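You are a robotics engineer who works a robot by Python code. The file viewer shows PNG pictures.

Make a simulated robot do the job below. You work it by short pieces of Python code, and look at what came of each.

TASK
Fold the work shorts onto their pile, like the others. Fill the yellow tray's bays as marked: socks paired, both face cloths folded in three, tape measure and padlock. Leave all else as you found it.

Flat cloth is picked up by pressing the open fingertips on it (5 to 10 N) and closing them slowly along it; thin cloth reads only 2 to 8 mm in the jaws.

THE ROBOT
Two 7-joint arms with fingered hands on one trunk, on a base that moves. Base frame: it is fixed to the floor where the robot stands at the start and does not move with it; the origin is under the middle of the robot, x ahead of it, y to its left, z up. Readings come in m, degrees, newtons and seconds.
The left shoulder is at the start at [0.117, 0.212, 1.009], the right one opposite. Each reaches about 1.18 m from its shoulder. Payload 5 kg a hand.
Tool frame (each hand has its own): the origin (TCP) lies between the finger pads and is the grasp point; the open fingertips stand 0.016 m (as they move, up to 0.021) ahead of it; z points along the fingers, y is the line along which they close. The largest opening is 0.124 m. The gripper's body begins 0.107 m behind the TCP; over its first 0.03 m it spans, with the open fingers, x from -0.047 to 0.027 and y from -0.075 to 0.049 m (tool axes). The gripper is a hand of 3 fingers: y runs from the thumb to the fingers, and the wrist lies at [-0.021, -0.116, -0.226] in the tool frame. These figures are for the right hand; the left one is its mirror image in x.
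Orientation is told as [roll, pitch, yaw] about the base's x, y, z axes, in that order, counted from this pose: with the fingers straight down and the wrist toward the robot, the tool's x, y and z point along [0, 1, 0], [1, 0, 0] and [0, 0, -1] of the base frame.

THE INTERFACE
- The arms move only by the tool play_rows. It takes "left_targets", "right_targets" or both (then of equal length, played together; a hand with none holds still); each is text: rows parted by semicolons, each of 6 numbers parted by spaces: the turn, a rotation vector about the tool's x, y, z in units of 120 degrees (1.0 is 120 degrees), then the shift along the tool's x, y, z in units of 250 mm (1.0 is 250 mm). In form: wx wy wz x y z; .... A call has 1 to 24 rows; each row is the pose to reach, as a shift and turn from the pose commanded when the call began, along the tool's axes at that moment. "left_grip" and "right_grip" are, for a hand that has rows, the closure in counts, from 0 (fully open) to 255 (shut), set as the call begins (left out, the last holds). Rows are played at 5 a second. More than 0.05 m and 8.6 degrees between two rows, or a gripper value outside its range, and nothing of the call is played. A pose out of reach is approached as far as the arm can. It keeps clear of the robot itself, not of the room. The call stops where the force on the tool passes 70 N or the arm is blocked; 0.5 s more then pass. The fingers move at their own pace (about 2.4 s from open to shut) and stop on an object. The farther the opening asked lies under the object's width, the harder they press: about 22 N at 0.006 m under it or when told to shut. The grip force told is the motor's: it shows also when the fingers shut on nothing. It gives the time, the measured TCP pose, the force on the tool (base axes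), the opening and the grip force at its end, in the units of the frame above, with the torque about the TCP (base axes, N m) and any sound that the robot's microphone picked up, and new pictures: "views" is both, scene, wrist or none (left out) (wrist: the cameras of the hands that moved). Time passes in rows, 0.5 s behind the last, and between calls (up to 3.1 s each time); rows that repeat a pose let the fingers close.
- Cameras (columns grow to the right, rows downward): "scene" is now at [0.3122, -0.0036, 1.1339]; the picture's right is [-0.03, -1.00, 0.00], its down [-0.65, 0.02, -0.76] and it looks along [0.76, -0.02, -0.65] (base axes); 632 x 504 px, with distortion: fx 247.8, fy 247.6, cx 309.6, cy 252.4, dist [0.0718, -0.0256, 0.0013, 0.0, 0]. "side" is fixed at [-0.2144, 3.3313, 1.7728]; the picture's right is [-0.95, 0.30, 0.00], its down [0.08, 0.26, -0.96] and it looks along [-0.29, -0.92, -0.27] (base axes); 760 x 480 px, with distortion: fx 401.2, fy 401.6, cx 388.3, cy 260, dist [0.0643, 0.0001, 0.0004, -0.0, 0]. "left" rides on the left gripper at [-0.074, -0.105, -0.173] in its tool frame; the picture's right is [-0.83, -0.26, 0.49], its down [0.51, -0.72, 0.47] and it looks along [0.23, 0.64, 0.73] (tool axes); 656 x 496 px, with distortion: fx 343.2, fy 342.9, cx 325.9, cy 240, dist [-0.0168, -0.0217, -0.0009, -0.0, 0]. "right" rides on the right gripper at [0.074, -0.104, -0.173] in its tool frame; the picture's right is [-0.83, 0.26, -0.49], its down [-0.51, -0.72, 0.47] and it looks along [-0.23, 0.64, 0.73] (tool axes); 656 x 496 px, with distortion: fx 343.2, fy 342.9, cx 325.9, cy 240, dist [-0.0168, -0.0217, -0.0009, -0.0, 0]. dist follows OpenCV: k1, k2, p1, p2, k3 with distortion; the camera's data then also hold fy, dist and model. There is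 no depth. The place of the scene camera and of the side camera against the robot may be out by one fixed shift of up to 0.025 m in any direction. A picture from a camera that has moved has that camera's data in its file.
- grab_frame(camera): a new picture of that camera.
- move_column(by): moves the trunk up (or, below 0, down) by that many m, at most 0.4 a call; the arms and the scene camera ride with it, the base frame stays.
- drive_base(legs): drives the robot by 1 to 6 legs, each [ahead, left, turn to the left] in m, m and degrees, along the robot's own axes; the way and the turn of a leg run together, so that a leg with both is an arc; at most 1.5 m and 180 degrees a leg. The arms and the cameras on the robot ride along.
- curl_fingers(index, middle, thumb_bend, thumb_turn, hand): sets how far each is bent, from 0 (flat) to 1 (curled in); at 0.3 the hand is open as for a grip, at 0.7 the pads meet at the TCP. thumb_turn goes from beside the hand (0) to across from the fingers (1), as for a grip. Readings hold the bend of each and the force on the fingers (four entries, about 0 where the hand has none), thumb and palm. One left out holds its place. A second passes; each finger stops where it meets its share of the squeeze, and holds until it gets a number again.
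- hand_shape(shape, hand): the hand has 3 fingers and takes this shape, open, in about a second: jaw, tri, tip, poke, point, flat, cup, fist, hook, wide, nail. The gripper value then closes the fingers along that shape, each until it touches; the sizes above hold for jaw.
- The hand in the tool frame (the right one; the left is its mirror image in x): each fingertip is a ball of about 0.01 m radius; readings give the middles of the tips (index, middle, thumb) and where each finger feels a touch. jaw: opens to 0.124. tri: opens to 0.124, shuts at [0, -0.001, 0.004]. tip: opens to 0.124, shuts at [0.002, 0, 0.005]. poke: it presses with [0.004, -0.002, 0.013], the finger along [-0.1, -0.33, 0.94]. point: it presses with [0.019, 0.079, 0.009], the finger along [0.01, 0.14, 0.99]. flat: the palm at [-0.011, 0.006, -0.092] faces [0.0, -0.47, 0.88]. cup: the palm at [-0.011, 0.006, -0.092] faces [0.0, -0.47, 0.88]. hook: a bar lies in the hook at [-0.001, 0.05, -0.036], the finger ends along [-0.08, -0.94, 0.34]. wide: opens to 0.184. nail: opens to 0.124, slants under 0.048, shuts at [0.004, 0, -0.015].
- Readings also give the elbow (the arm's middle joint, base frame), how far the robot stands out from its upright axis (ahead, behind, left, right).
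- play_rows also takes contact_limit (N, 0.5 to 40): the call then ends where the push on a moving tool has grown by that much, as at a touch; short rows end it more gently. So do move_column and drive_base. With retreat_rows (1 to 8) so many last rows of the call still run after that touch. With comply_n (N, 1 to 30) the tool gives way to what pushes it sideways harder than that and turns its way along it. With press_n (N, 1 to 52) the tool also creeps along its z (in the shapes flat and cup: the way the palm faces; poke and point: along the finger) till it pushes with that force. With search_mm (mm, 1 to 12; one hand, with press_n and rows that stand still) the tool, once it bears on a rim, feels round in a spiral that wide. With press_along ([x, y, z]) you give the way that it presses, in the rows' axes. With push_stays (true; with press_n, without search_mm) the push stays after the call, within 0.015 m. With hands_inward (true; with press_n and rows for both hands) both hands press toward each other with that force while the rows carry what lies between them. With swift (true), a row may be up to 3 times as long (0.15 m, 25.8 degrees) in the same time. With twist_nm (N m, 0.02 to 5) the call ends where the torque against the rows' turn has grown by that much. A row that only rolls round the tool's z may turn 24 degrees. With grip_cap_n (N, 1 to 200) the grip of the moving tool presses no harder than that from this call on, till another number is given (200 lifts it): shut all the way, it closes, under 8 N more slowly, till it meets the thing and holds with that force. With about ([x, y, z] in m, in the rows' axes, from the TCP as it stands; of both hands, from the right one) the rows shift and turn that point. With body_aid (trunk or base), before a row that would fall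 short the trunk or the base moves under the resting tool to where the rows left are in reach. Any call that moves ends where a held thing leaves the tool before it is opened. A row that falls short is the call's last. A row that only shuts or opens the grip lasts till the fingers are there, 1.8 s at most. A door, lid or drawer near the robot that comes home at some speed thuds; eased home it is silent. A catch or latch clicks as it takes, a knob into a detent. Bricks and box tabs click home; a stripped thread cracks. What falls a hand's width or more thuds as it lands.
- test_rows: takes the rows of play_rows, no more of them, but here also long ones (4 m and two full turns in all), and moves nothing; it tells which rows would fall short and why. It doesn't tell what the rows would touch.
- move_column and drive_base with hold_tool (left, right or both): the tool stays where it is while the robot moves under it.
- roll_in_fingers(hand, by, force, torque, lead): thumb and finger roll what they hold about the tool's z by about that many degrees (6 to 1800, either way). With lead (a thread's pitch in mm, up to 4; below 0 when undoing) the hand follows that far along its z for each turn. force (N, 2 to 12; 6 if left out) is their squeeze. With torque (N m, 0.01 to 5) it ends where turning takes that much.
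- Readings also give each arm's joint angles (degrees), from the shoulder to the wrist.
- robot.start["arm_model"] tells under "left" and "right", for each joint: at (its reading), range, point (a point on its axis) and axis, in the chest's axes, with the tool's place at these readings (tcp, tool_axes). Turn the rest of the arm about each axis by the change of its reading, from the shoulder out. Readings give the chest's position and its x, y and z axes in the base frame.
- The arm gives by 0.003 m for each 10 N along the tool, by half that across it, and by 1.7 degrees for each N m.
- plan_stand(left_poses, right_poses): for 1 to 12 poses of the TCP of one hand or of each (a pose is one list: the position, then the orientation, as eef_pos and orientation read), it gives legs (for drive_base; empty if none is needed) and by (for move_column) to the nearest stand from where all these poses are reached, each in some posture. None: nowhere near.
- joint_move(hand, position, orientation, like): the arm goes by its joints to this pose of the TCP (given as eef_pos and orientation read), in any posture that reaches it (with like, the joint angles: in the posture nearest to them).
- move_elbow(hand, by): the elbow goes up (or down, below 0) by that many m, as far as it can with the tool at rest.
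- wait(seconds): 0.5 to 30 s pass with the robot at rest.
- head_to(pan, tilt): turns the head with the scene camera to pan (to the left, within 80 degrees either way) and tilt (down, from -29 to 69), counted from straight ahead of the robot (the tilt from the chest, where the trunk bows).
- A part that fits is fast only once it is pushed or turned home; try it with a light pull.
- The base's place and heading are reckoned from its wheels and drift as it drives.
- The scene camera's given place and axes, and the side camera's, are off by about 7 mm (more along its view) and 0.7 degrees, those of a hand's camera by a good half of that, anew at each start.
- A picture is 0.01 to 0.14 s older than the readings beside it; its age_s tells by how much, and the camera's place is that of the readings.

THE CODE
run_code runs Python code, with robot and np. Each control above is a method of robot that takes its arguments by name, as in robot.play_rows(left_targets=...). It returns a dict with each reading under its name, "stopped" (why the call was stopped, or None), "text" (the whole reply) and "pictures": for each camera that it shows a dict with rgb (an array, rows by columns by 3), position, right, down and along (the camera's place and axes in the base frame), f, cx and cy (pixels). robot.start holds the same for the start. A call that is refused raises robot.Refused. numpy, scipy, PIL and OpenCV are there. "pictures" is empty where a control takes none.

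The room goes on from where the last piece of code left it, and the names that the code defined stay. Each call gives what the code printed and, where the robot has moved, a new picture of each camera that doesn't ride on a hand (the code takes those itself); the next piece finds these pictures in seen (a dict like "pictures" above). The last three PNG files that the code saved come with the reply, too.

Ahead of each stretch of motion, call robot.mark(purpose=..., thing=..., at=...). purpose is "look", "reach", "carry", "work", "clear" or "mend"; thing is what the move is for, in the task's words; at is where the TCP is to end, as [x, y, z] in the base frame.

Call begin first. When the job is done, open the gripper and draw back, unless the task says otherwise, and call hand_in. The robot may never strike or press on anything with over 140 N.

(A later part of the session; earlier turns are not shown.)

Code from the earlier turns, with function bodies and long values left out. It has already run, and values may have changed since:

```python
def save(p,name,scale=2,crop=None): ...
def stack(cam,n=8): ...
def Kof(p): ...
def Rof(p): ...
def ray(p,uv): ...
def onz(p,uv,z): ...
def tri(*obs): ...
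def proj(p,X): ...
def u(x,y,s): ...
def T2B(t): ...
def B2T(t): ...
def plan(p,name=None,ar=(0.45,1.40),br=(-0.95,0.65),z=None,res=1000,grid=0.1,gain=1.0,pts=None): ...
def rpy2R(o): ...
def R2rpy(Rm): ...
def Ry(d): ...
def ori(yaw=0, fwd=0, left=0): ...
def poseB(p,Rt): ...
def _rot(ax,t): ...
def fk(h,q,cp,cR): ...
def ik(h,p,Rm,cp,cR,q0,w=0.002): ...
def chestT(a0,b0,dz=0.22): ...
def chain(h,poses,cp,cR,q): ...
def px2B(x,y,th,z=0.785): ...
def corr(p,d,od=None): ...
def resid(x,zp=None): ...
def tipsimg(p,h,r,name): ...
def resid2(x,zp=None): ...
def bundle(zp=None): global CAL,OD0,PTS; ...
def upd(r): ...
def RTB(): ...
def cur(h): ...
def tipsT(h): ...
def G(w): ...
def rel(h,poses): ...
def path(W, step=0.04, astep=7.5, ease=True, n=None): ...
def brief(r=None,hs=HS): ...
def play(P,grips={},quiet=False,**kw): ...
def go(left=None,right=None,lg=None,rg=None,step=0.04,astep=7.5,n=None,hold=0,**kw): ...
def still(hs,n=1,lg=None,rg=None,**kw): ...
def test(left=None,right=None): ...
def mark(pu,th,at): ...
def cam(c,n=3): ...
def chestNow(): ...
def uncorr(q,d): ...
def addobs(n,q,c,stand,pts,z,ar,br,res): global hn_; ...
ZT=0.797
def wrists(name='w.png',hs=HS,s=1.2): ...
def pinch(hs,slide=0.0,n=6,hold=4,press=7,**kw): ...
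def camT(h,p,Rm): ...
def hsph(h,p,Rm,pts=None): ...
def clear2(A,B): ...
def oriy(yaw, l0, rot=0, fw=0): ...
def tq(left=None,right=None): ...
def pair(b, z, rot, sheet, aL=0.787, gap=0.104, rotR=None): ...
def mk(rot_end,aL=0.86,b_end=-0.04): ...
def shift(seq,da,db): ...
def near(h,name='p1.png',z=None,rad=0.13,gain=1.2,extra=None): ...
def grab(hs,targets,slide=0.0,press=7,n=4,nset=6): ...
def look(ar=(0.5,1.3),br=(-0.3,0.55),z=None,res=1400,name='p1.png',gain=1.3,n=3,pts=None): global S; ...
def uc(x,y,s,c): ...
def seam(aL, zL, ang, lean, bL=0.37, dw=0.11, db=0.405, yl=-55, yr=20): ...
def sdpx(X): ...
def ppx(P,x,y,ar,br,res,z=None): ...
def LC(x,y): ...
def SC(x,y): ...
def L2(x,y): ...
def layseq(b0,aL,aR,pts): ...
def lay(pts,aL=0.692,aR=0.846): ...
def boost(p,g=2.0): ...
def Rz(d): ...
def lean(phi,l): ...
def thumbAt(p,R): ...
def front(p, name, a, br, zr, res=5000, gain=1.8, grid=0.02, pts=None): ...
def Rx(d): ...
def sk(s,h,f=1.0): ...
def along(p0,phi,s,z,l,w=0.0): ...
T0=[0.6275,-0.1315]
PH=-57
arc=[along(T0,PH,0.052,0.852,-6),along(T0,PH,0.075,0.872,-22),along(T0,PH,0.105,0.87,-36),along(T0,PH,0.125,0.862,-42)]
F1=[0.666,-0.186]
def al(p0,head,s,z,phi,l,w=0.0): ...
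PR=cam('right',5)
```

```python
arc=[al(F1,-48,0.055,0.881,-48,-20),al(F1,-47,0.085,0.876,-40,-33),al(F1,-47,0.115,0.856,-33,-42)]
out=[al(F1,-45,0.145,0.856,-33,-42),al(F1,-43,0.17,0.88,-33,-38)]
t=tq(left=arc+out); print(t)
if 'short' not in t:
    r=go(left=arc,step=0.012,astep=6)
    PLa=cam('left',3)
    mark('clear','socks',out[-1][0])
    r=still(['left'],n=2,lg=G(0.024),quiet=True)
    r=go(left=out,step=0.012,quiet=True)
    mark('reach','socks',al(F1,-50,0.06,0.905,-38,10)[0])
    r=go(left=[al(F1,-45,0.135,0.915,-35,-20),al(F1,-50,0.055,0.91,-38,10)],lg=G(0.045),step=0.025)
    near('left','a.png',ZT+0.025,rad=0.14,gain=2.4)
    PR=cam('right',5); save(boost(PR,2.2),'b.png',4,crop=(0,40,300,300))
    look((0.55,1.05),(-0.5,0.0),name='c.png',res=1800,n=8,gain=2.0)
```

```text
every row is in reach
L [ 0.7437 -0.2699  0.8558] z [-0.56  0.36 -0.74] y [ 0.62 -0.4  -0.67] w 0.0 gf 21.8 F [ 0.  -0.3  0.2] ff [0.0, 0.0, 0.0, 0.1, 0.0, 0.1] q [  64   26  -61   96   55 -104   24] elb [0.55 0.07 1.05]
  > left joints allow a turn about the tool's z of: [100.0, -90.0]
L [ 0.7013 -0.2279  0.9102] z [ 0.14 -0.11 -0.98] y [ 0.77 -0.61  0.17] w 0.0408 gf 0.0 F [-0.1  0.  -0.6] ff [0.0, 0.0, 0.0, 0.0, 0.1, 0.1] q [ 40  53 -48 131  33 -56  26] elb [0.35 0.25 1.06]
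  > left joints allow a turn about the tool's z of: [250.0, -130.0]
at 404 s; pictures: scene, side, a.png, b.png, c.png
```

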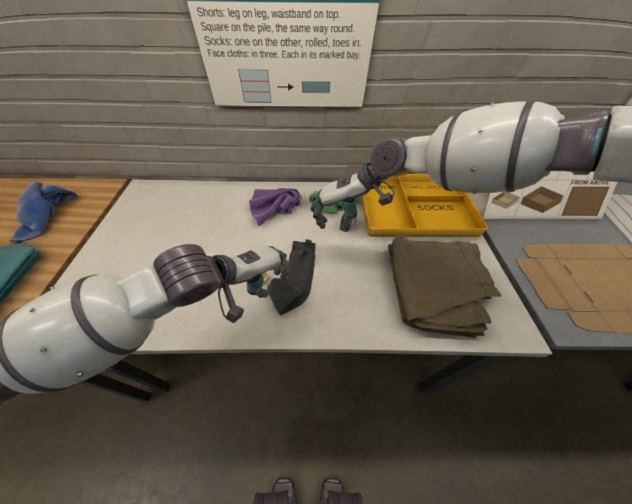

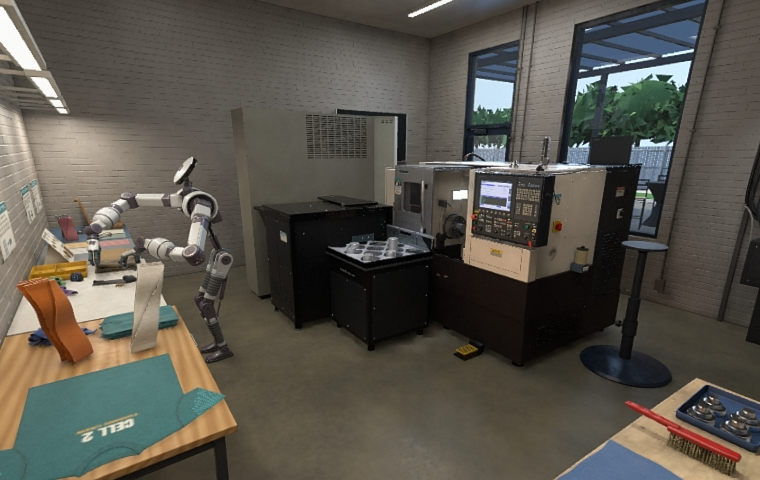

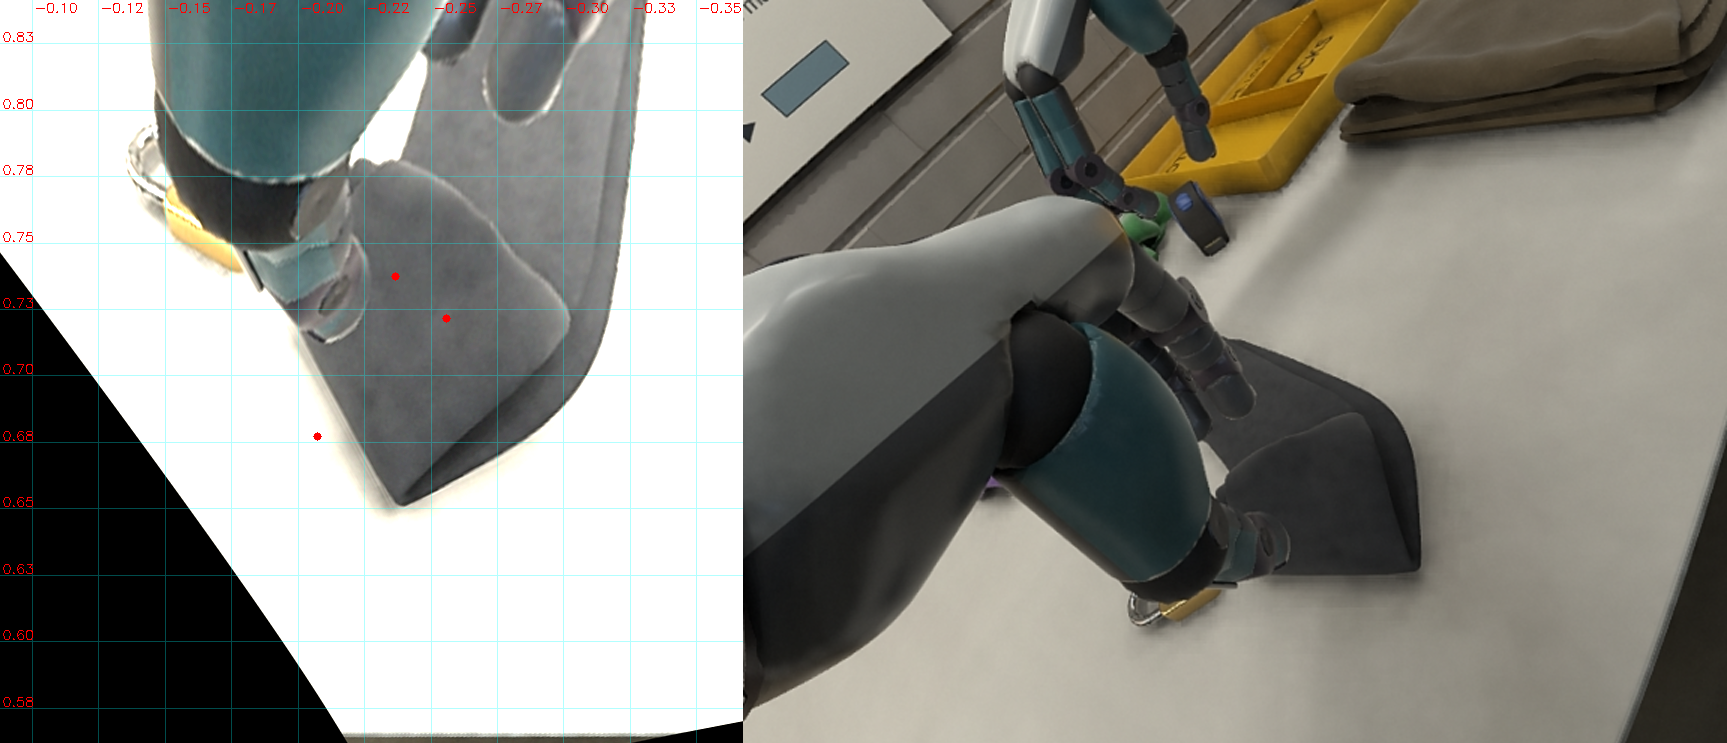

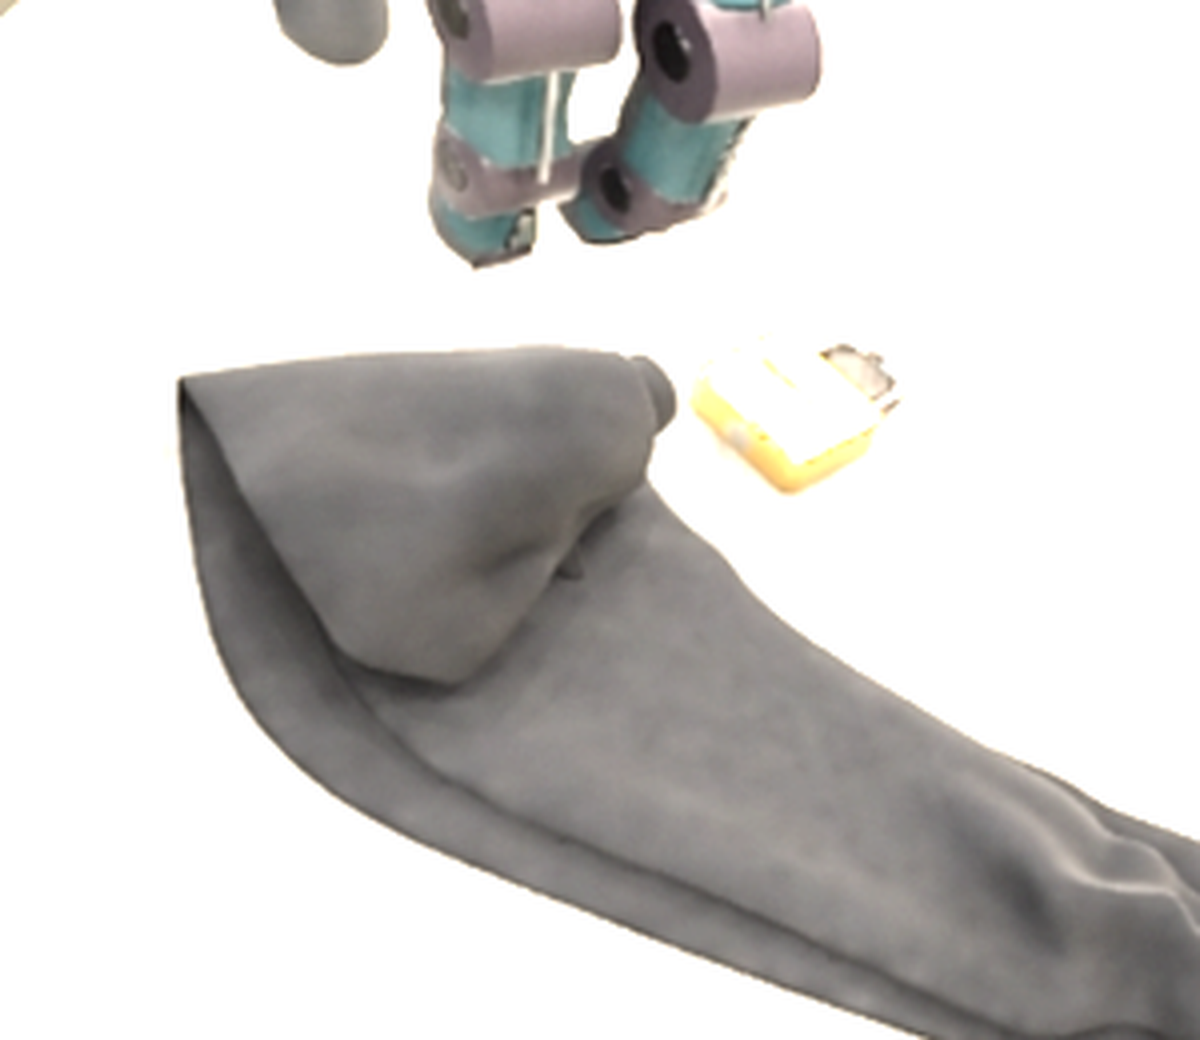

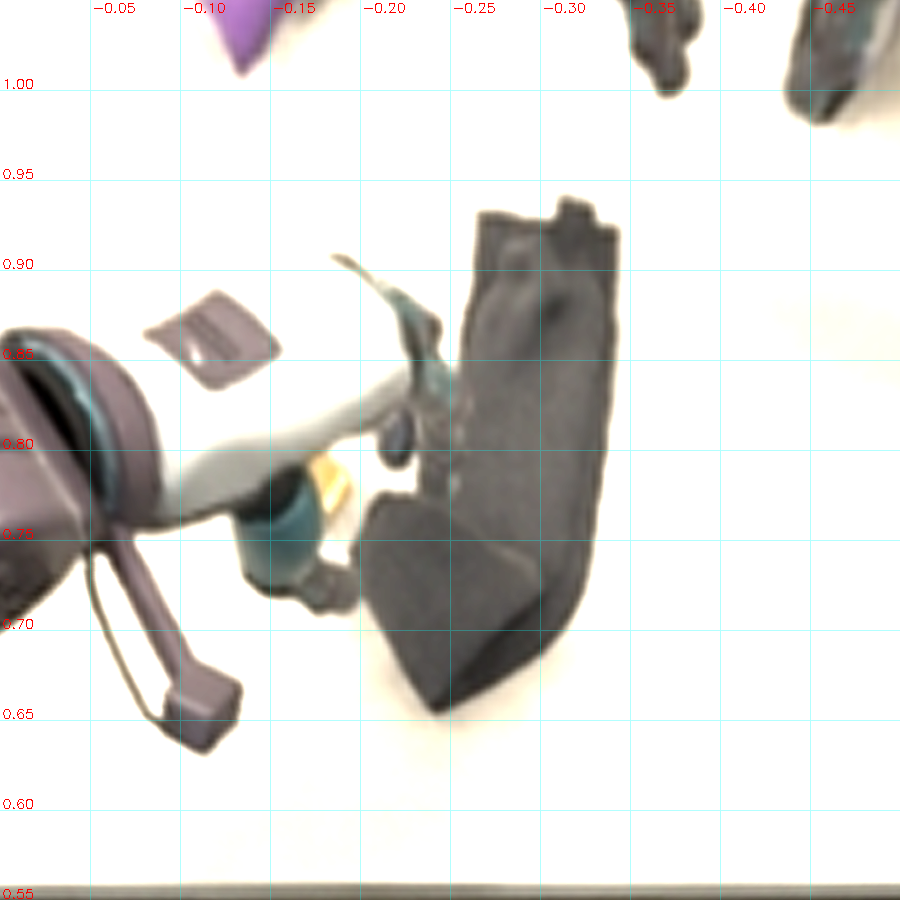

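```python
import inspect
brief()
look(ar=(0.58,1.0),br=(-0.45,-0.05),res=1800,name='a.png',gain=1.8)
save(boost(cam('right',5),2.2),'b.png',4,crop=(0,40,300,300))
save(boost(cam('left',5),2.0),'c.png',1.5)
```

```text
L [ 0.7013 -0.2279  0.9102] z [ 0.14 -0.11 -0.98] y [ 0.77 -0.61  0.17] w 0.0408 gf 0.0 F [-0.1  0.  -0.6] ff [0.0, 0.0, 0.0, 0.0, 0.1, 0.1] q [ 40  53 -48 131  33 -56  26] elb [0.35 0.25 1.06]
R [ 0.8802 -0.4003  0.9305] z [-0. -0. -1.] y [ 0.26  0.97 -0.  ] w 0.0408 gf 0.1 F [ 0.1 -0.1 -0.2] ff [0.0, 0.0, 0.0, 0.0, 0.0, 0.1] q [ 108   40 -115   92  115  -34  -39] elb [ 0.6  -0.82  1.34]
at 404 s; pictures: a.png, b.png, c.png
```

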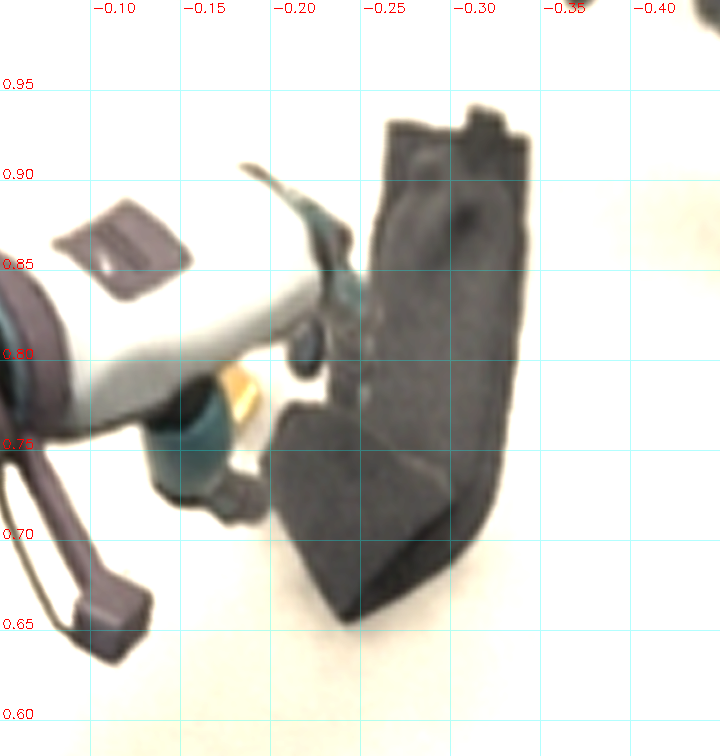

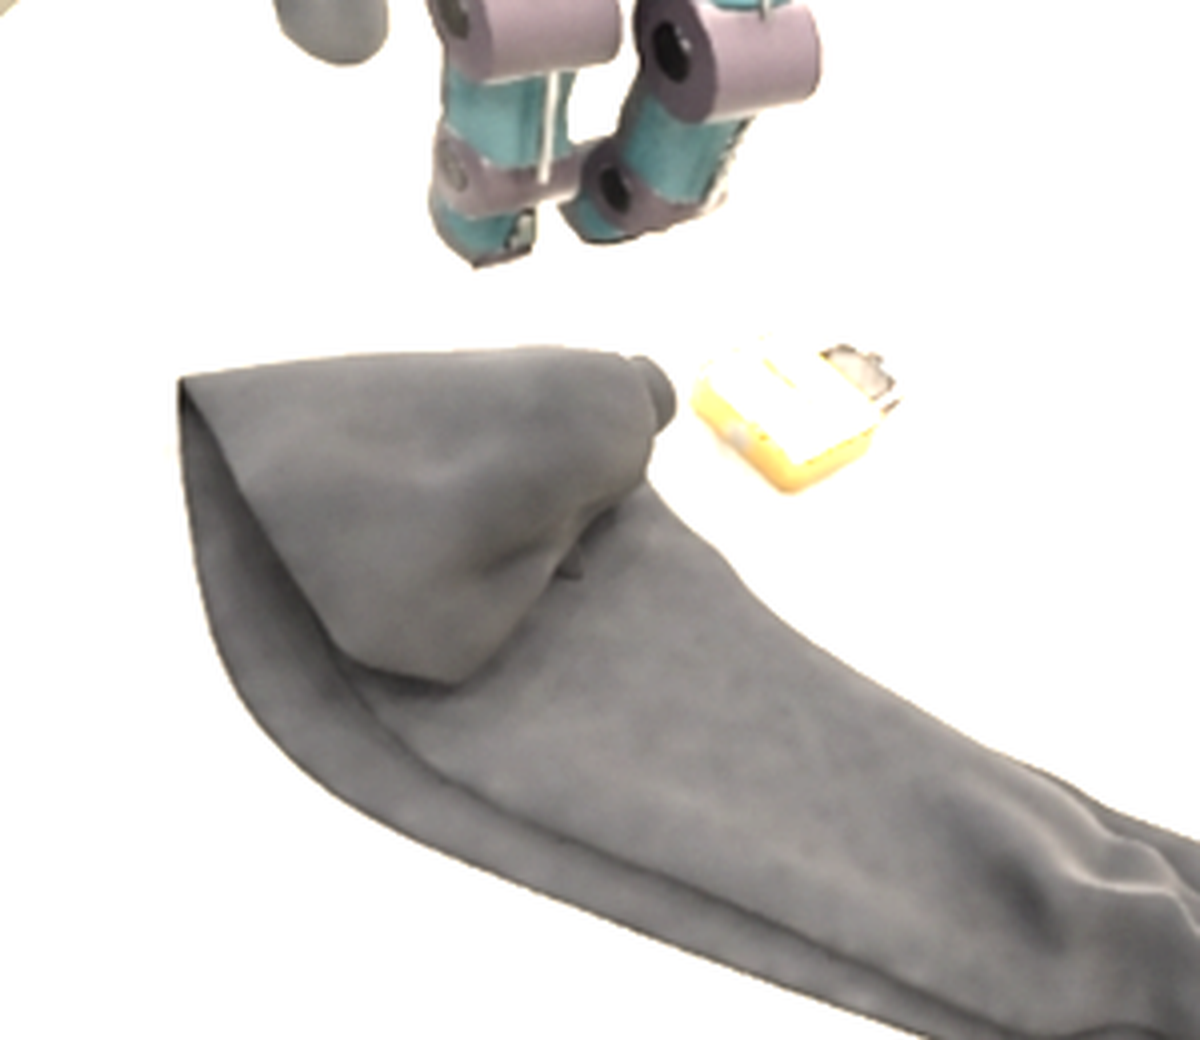

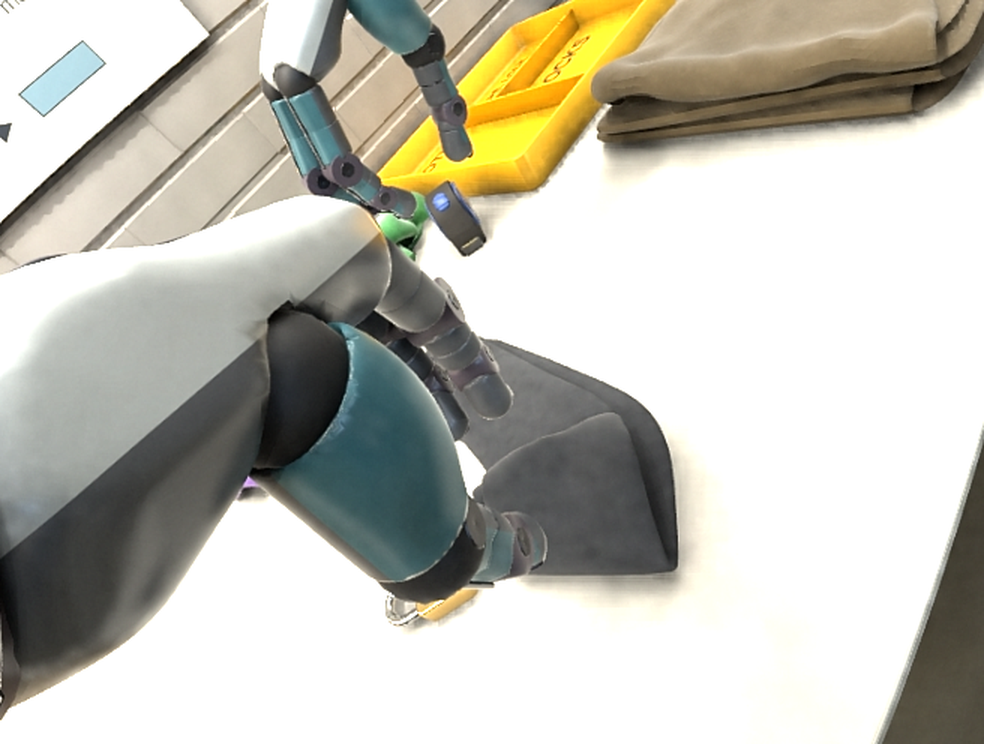

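```python
F=(0.697,-0.217); ph=-58
mark('reach','socks',al(F,ph,0.012,0.826,ph,12)[0])
print(tq(left=[al(F,ph,0.010,0.87,ph,12),al(F,ph,0.012,0.826,ph,12),al(F,-43,0.055,0.883,-42,-20),al(F,-43,0.115,0.858,-26,-42),al(F,-43,0.17,0.885,-26,-38)]))
go(left=[al(F,ph,0.010,0.865,ph,12)],lg=G(0.036))
near('left','a.png',z=0.825,rad=0.1,gain=1.8)
save(boost(cam('right',5),2.2),'b.png',4,crop=(0,40,300,300))
```

```text
every row is in reach
L [ 0.7032 -0.2259  0.8649] z [ 0.11 -0.18 -0.98] y [ 0.52 -0.83  0.21] w 0.036 gf 0.1 F [-0.2  0.2 -0.2] ff [0.0, 0.0, 0.1, 0.0, 0.0, 0.0] q [ 45  56 -56 122  56 -39  -3] elb [0.36 0.27 1.1 ]
  > left joints allow a turn about the tool's z of: [230.0, -150.0]
at 405 s; pictures: scene, side, a.png, b.png
```

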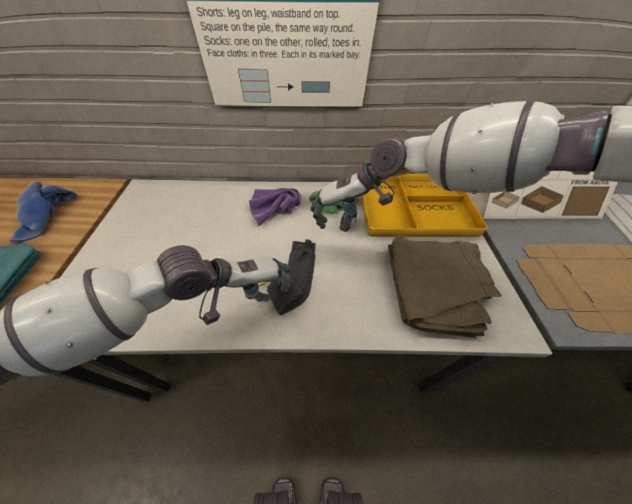

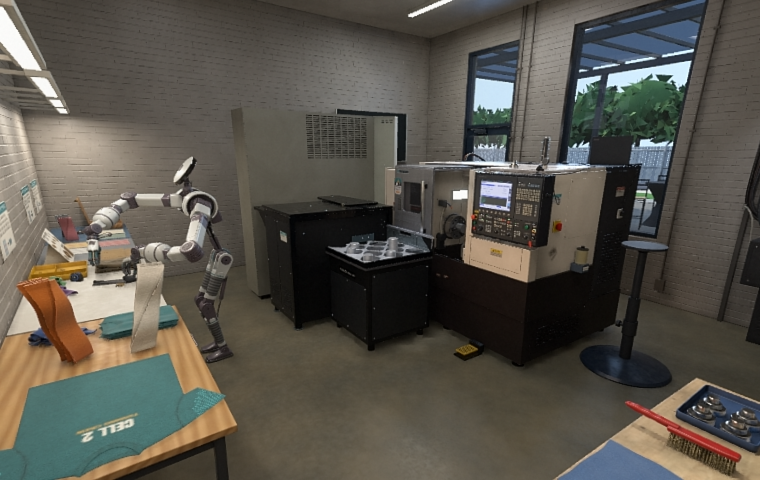

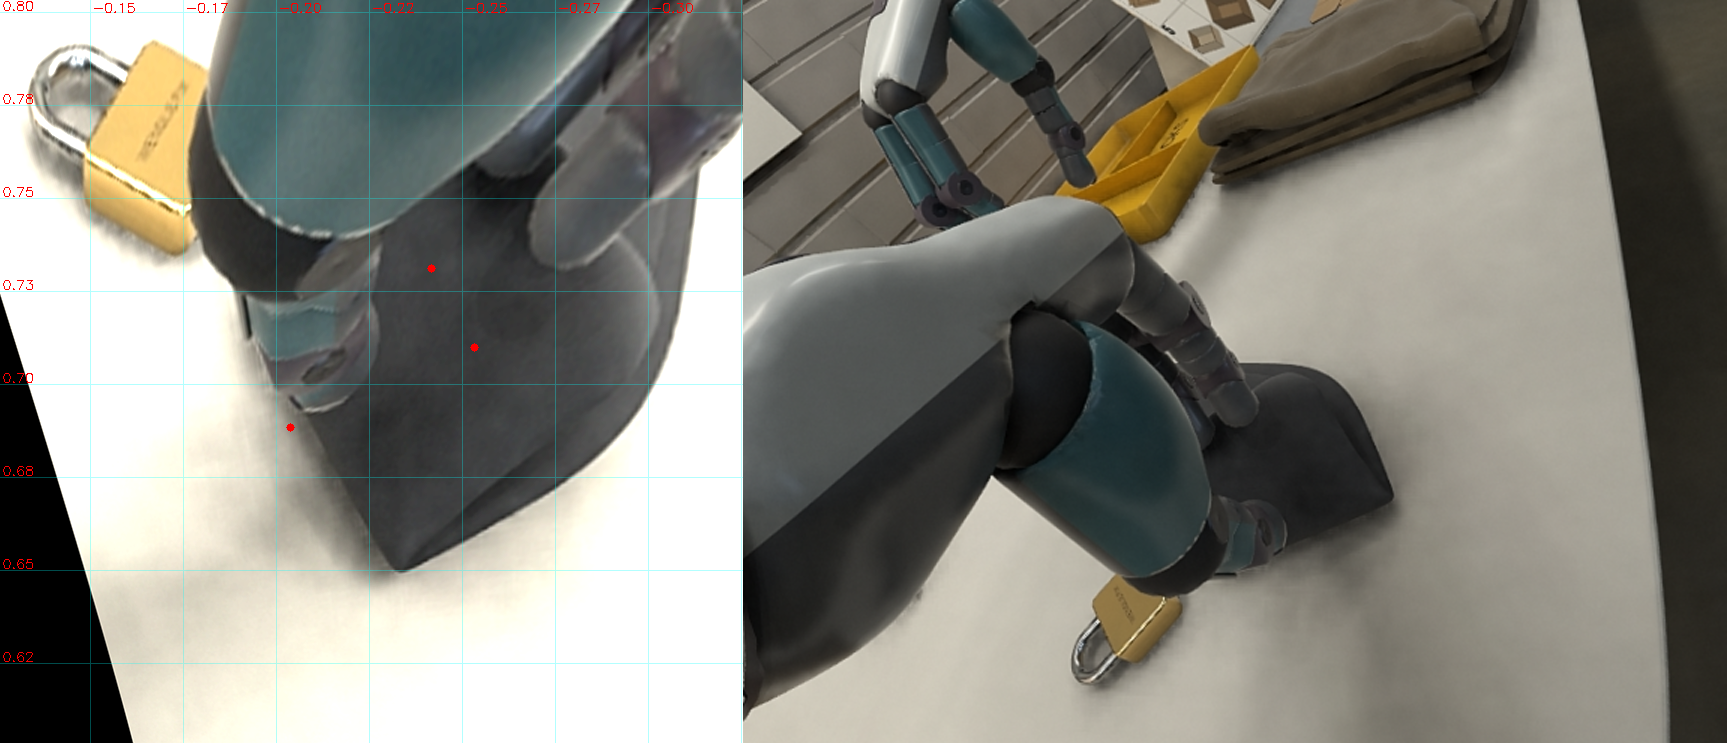

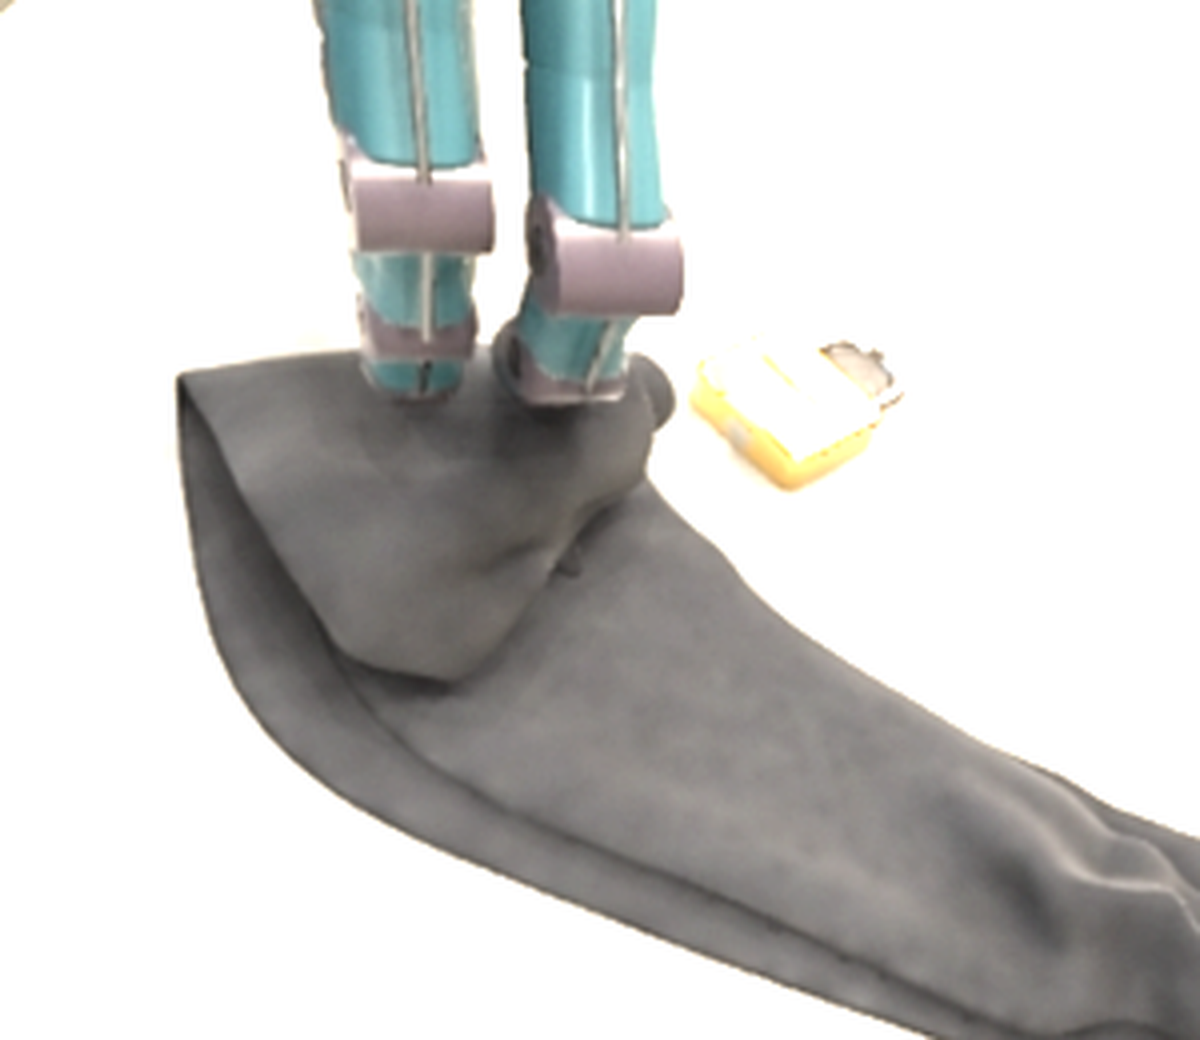

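```python
go(left=[al(F,ph,0.003,0.845,ph,12),al(F,ph,0.004,0.826,ph,12)],contact_limit=4,step=0.012)
still(['left'],n=6,lg=255)
near('left','a.png',z=0.825,rad=0.1,gain=1.8)
save(boost(cam('right',5),2.2),'b.png',4,crop=(0,40,300,300))
```

```text
L [ 0.6985 -0.2203  0.8271] z [ 0.11 -0.18 -0.98] y [ 0.52 -0.83  0.21] w 0.0364 gf 0.1 F [0.  0.  2.7] ff [0.1, 0.1, 0.0, 0.0, 0.0, 0.0] q [ 43  56 -57 119  56 -36  -6] elb [0.36 0.27 1.09]
  > left joints allow a turn about the tool's z of: [230.0, -160.0]
L [ 0.6984 -0.2207  0.8287] z [ 0.11 -0.18 -0.98] y [ 0.52 -0.83  0.21] w 0.0017 gf 22.3 F [ 0.3 -1.4  5.6] ff [0.1, 0.0, 0.0, 0.0, 0.0, 0.0] q [ 43  56 -57 119  56 -36  -6] elb [0.36 0.27 1.09]
  > left_mean force: [0.72, -0.56, 4.1]
  > right_mean force: [0.03, -0.07, -0.19]
  > left joints allow a turn about the tool's z of: [230.0, -160.0]
at 410 s; pictures: scene, side, a.png, b.png
```

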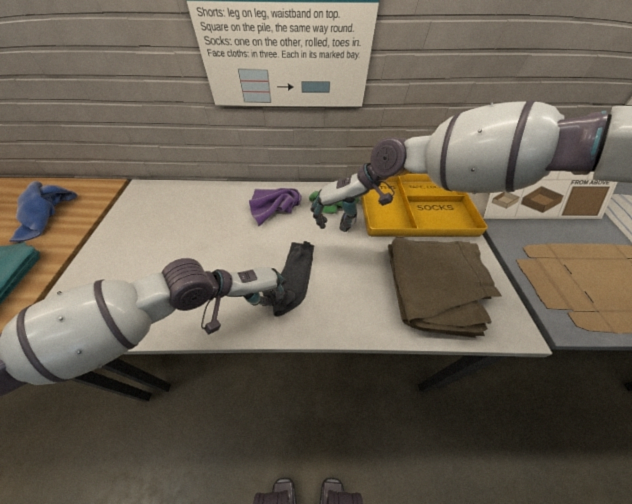

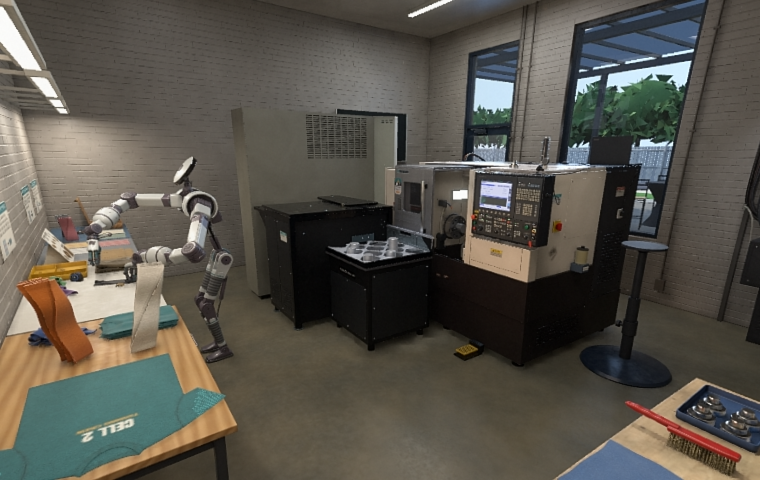

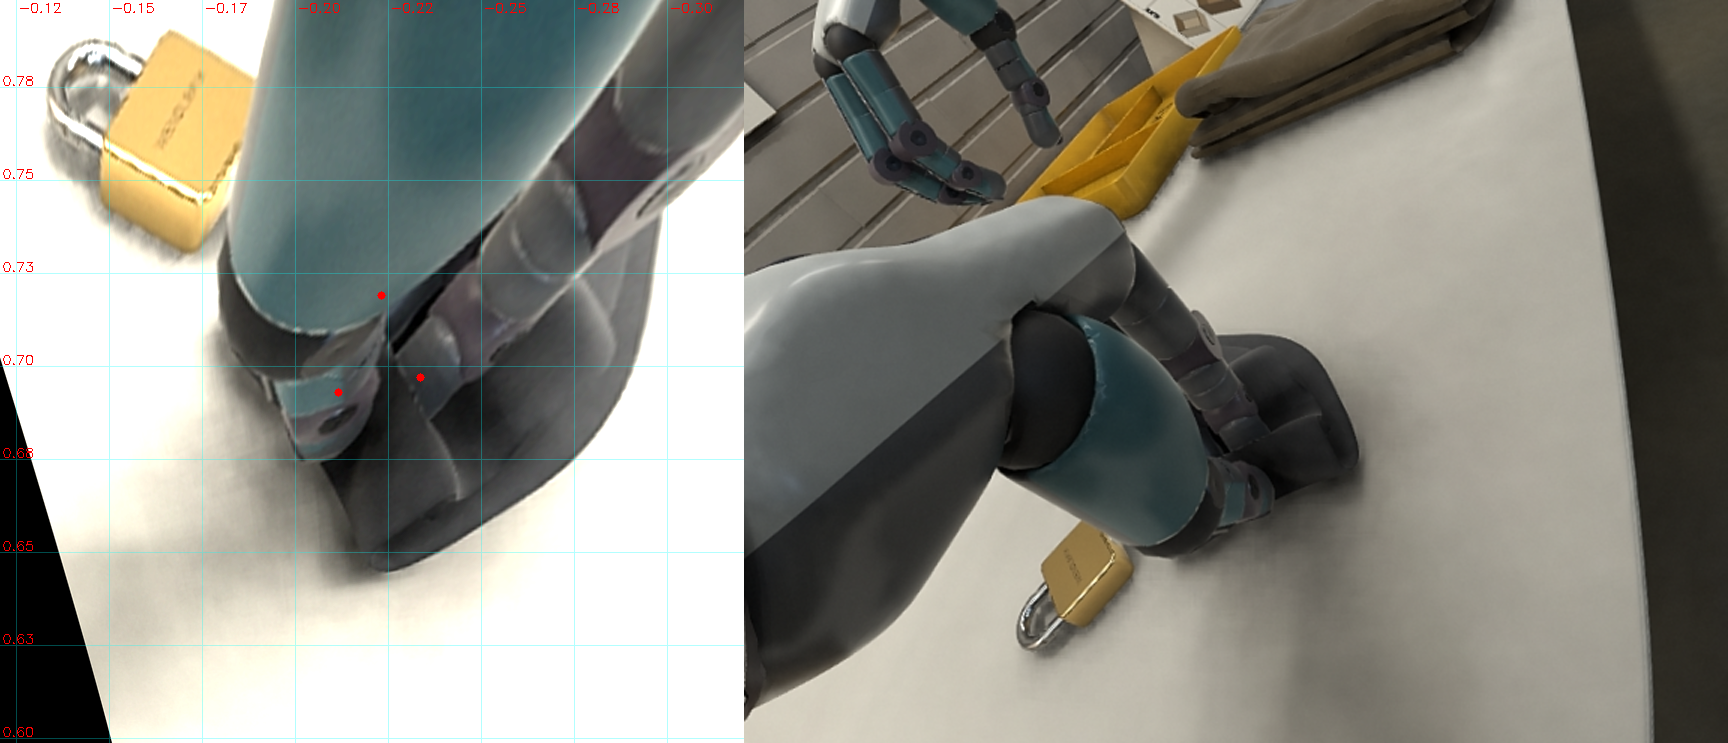

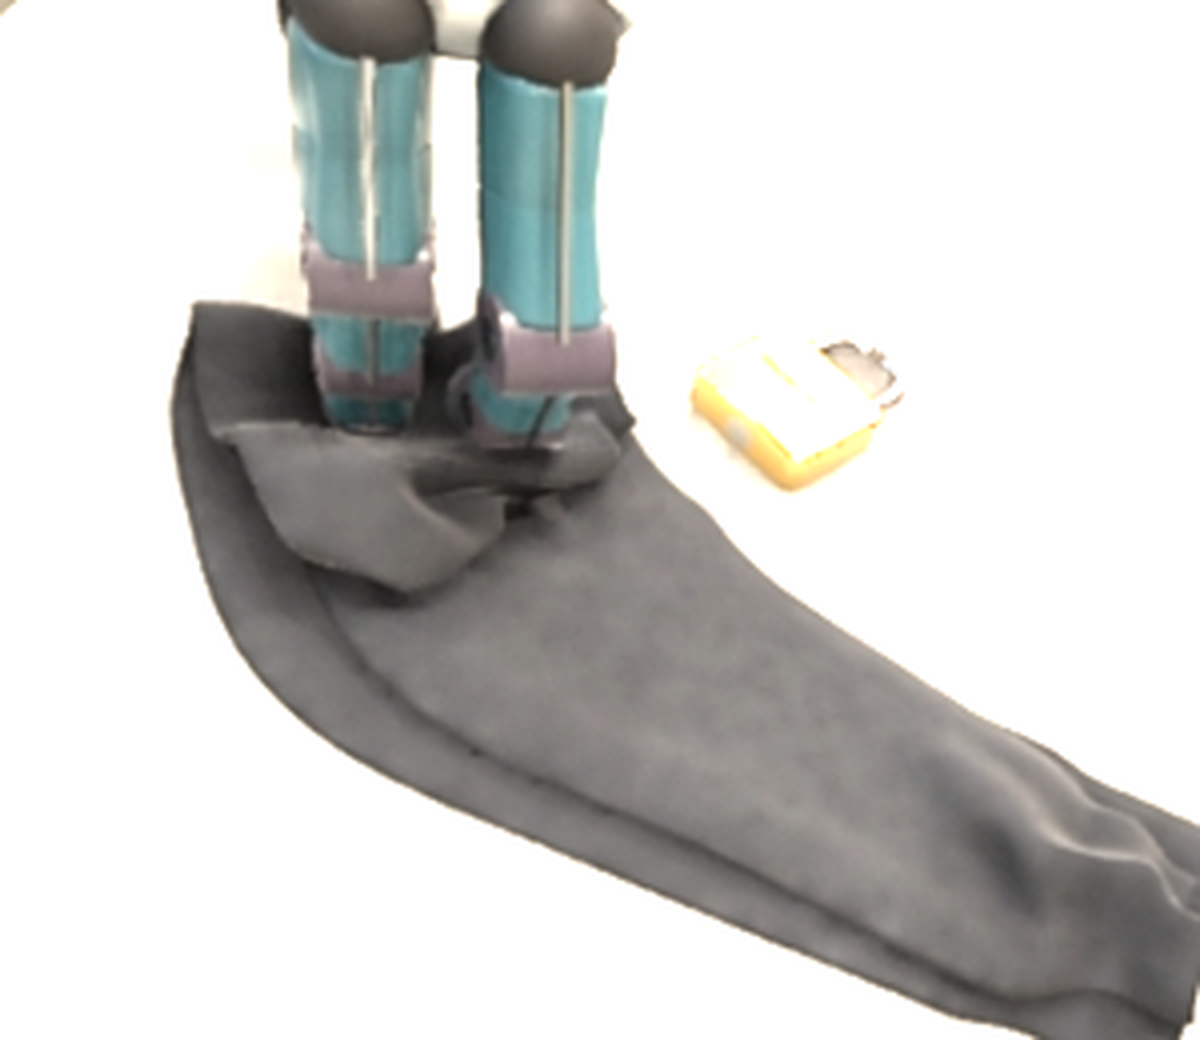

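```python
hd=-43
mark('work','socks',al(F,hd,0.11,0.858,-28,-42)[0])
go(left=[al(F,-50,0.012,0.846,-55,6),al(F,hd,0.030,0.867,-49,-8),al(F,hd,0.052,0.881,-42,-20),al(F,hd,0.080,0.877,-35,-33)],step=0.012)
save(boost(cam('left',5),1.8),'a.png',1.5)
save(boost(cam('right',5),2.2),'b.png',4,crop=(0,40,300,300))
look(ar=(0.58,1.0),br=(-0.45,-0.05),res=1800,name='c.png',gain=1.8,pts=tipsT('left'))
```

```text
L [ 0.7557 -0.2714  0.873 ] z [-0.45  0.32 -0.84] y [ 0.68 -0.48 -0.55] w 0.0007 gf 22.0 F [ 0.  -0.6  0.3] ff [0.0, 0.1, 0.1, 0.0, 0.0, 0.0] q [ 66  30 -63 101  55 -96  25] elb [0.55 0.1  1.07]
  > left joints allow a turn about the tool's z of: [110.0, -110.0]
at 413 s; pictures: scene, side, a.png, b.png, c.png
```

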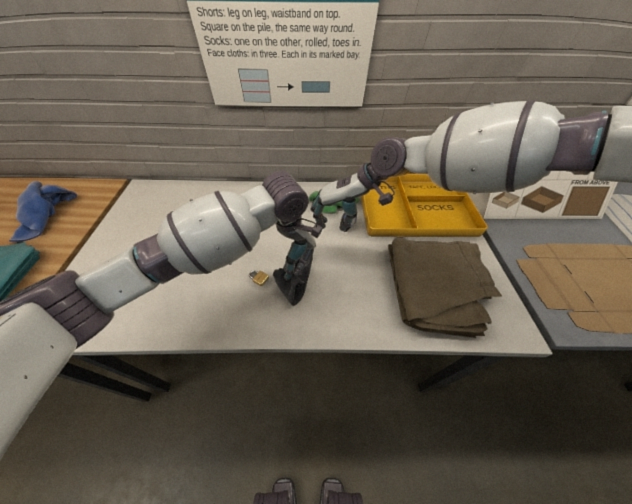

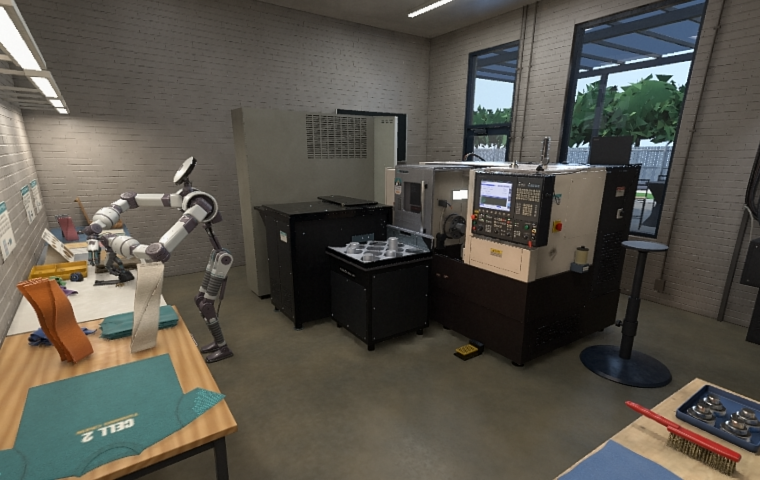

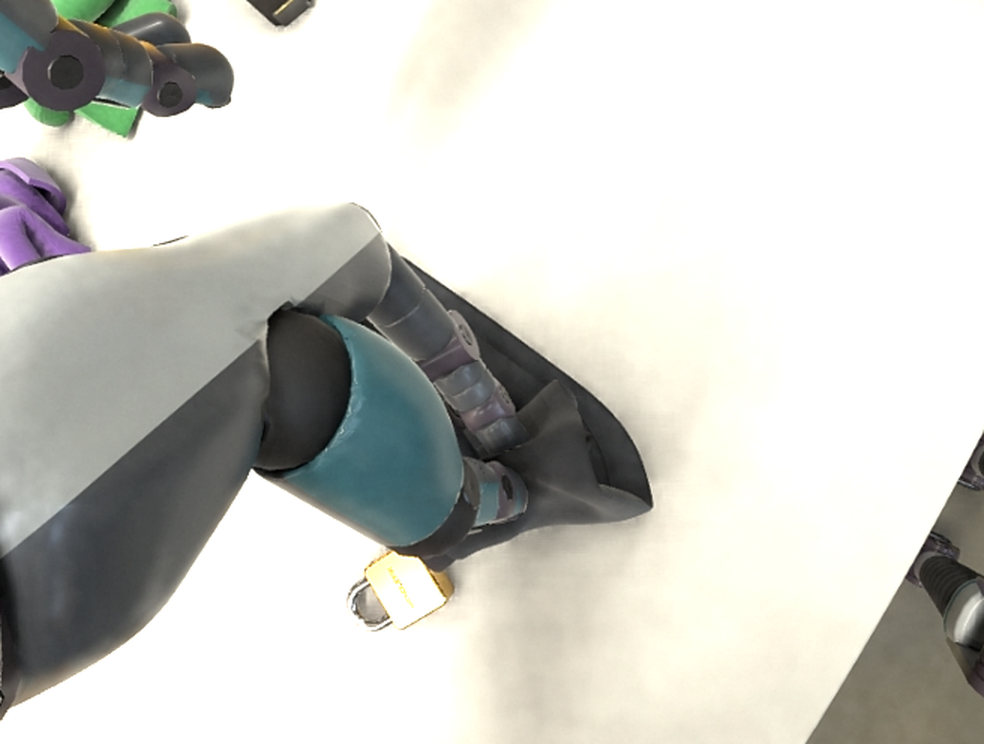

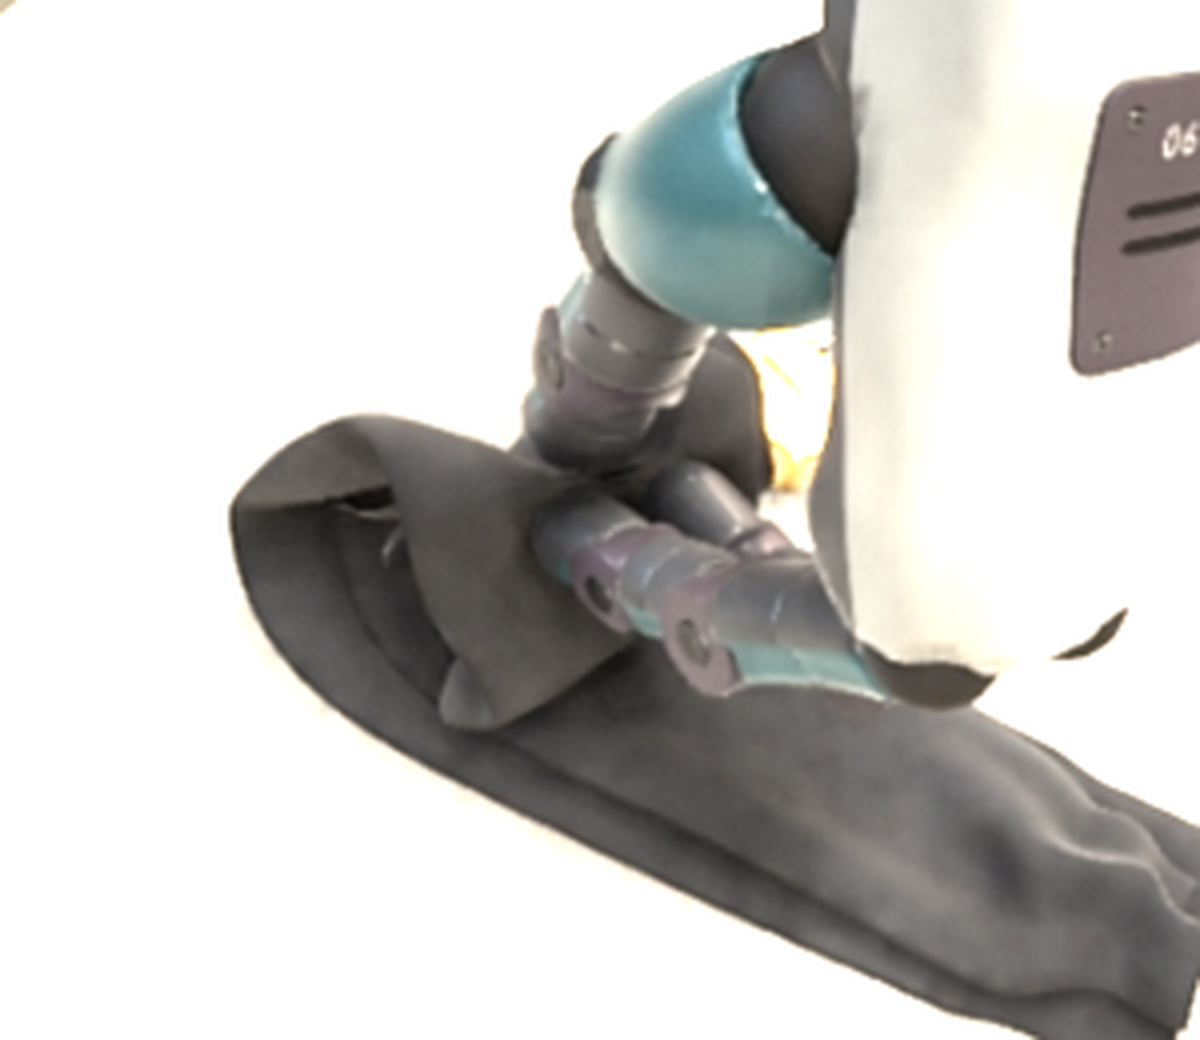

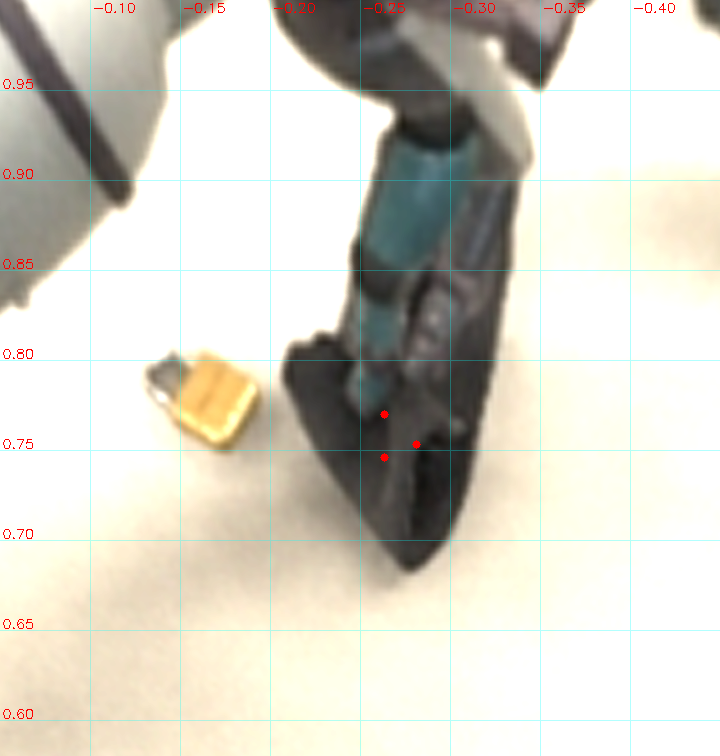

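```python
W=[([0.778,-0.281,0.868],lean(-26,-38)),([0.800,-0.287,0.854],lean(-16,-42))]
print(tq(left=W+[([0.83,-0.293,0.854],lean(-16,-42)),([0.85,-0.297,0.885],lean(-16,-38))]))
go(left=W,step=0.012)
save(boost(cam('left',5),1.8),'a.png',1.5)
save(boost(cam('right',5),2.2),'b.png',4,crop=(0,40,300,300))
look(ar=(0.58,1.0),br=(-0.45,-0.05),res=1800,name='c.png',gain=1.8,pts=tipsT('left'))
```

```text
every row is in reach
L [ 0.8003 -0.2868  0.8548] z [-0.64  0.19 -0.74] y [ 0.71 -0.2  -0.67] w 0.0003 gf 22.3 F [ 0.1 -0.7  0.7] ff [0.1, 0.1, 0.1, 0.0, 0.1, 0.1] q [  67   22  -61   86   56 -102   36] elb [0.57 0.04 1.07]
  > left joints allow a turn about the tool's z of: [110.0, -20.0]
at 415 s; pictures: scene, side, a.png, b.png, c.png
```

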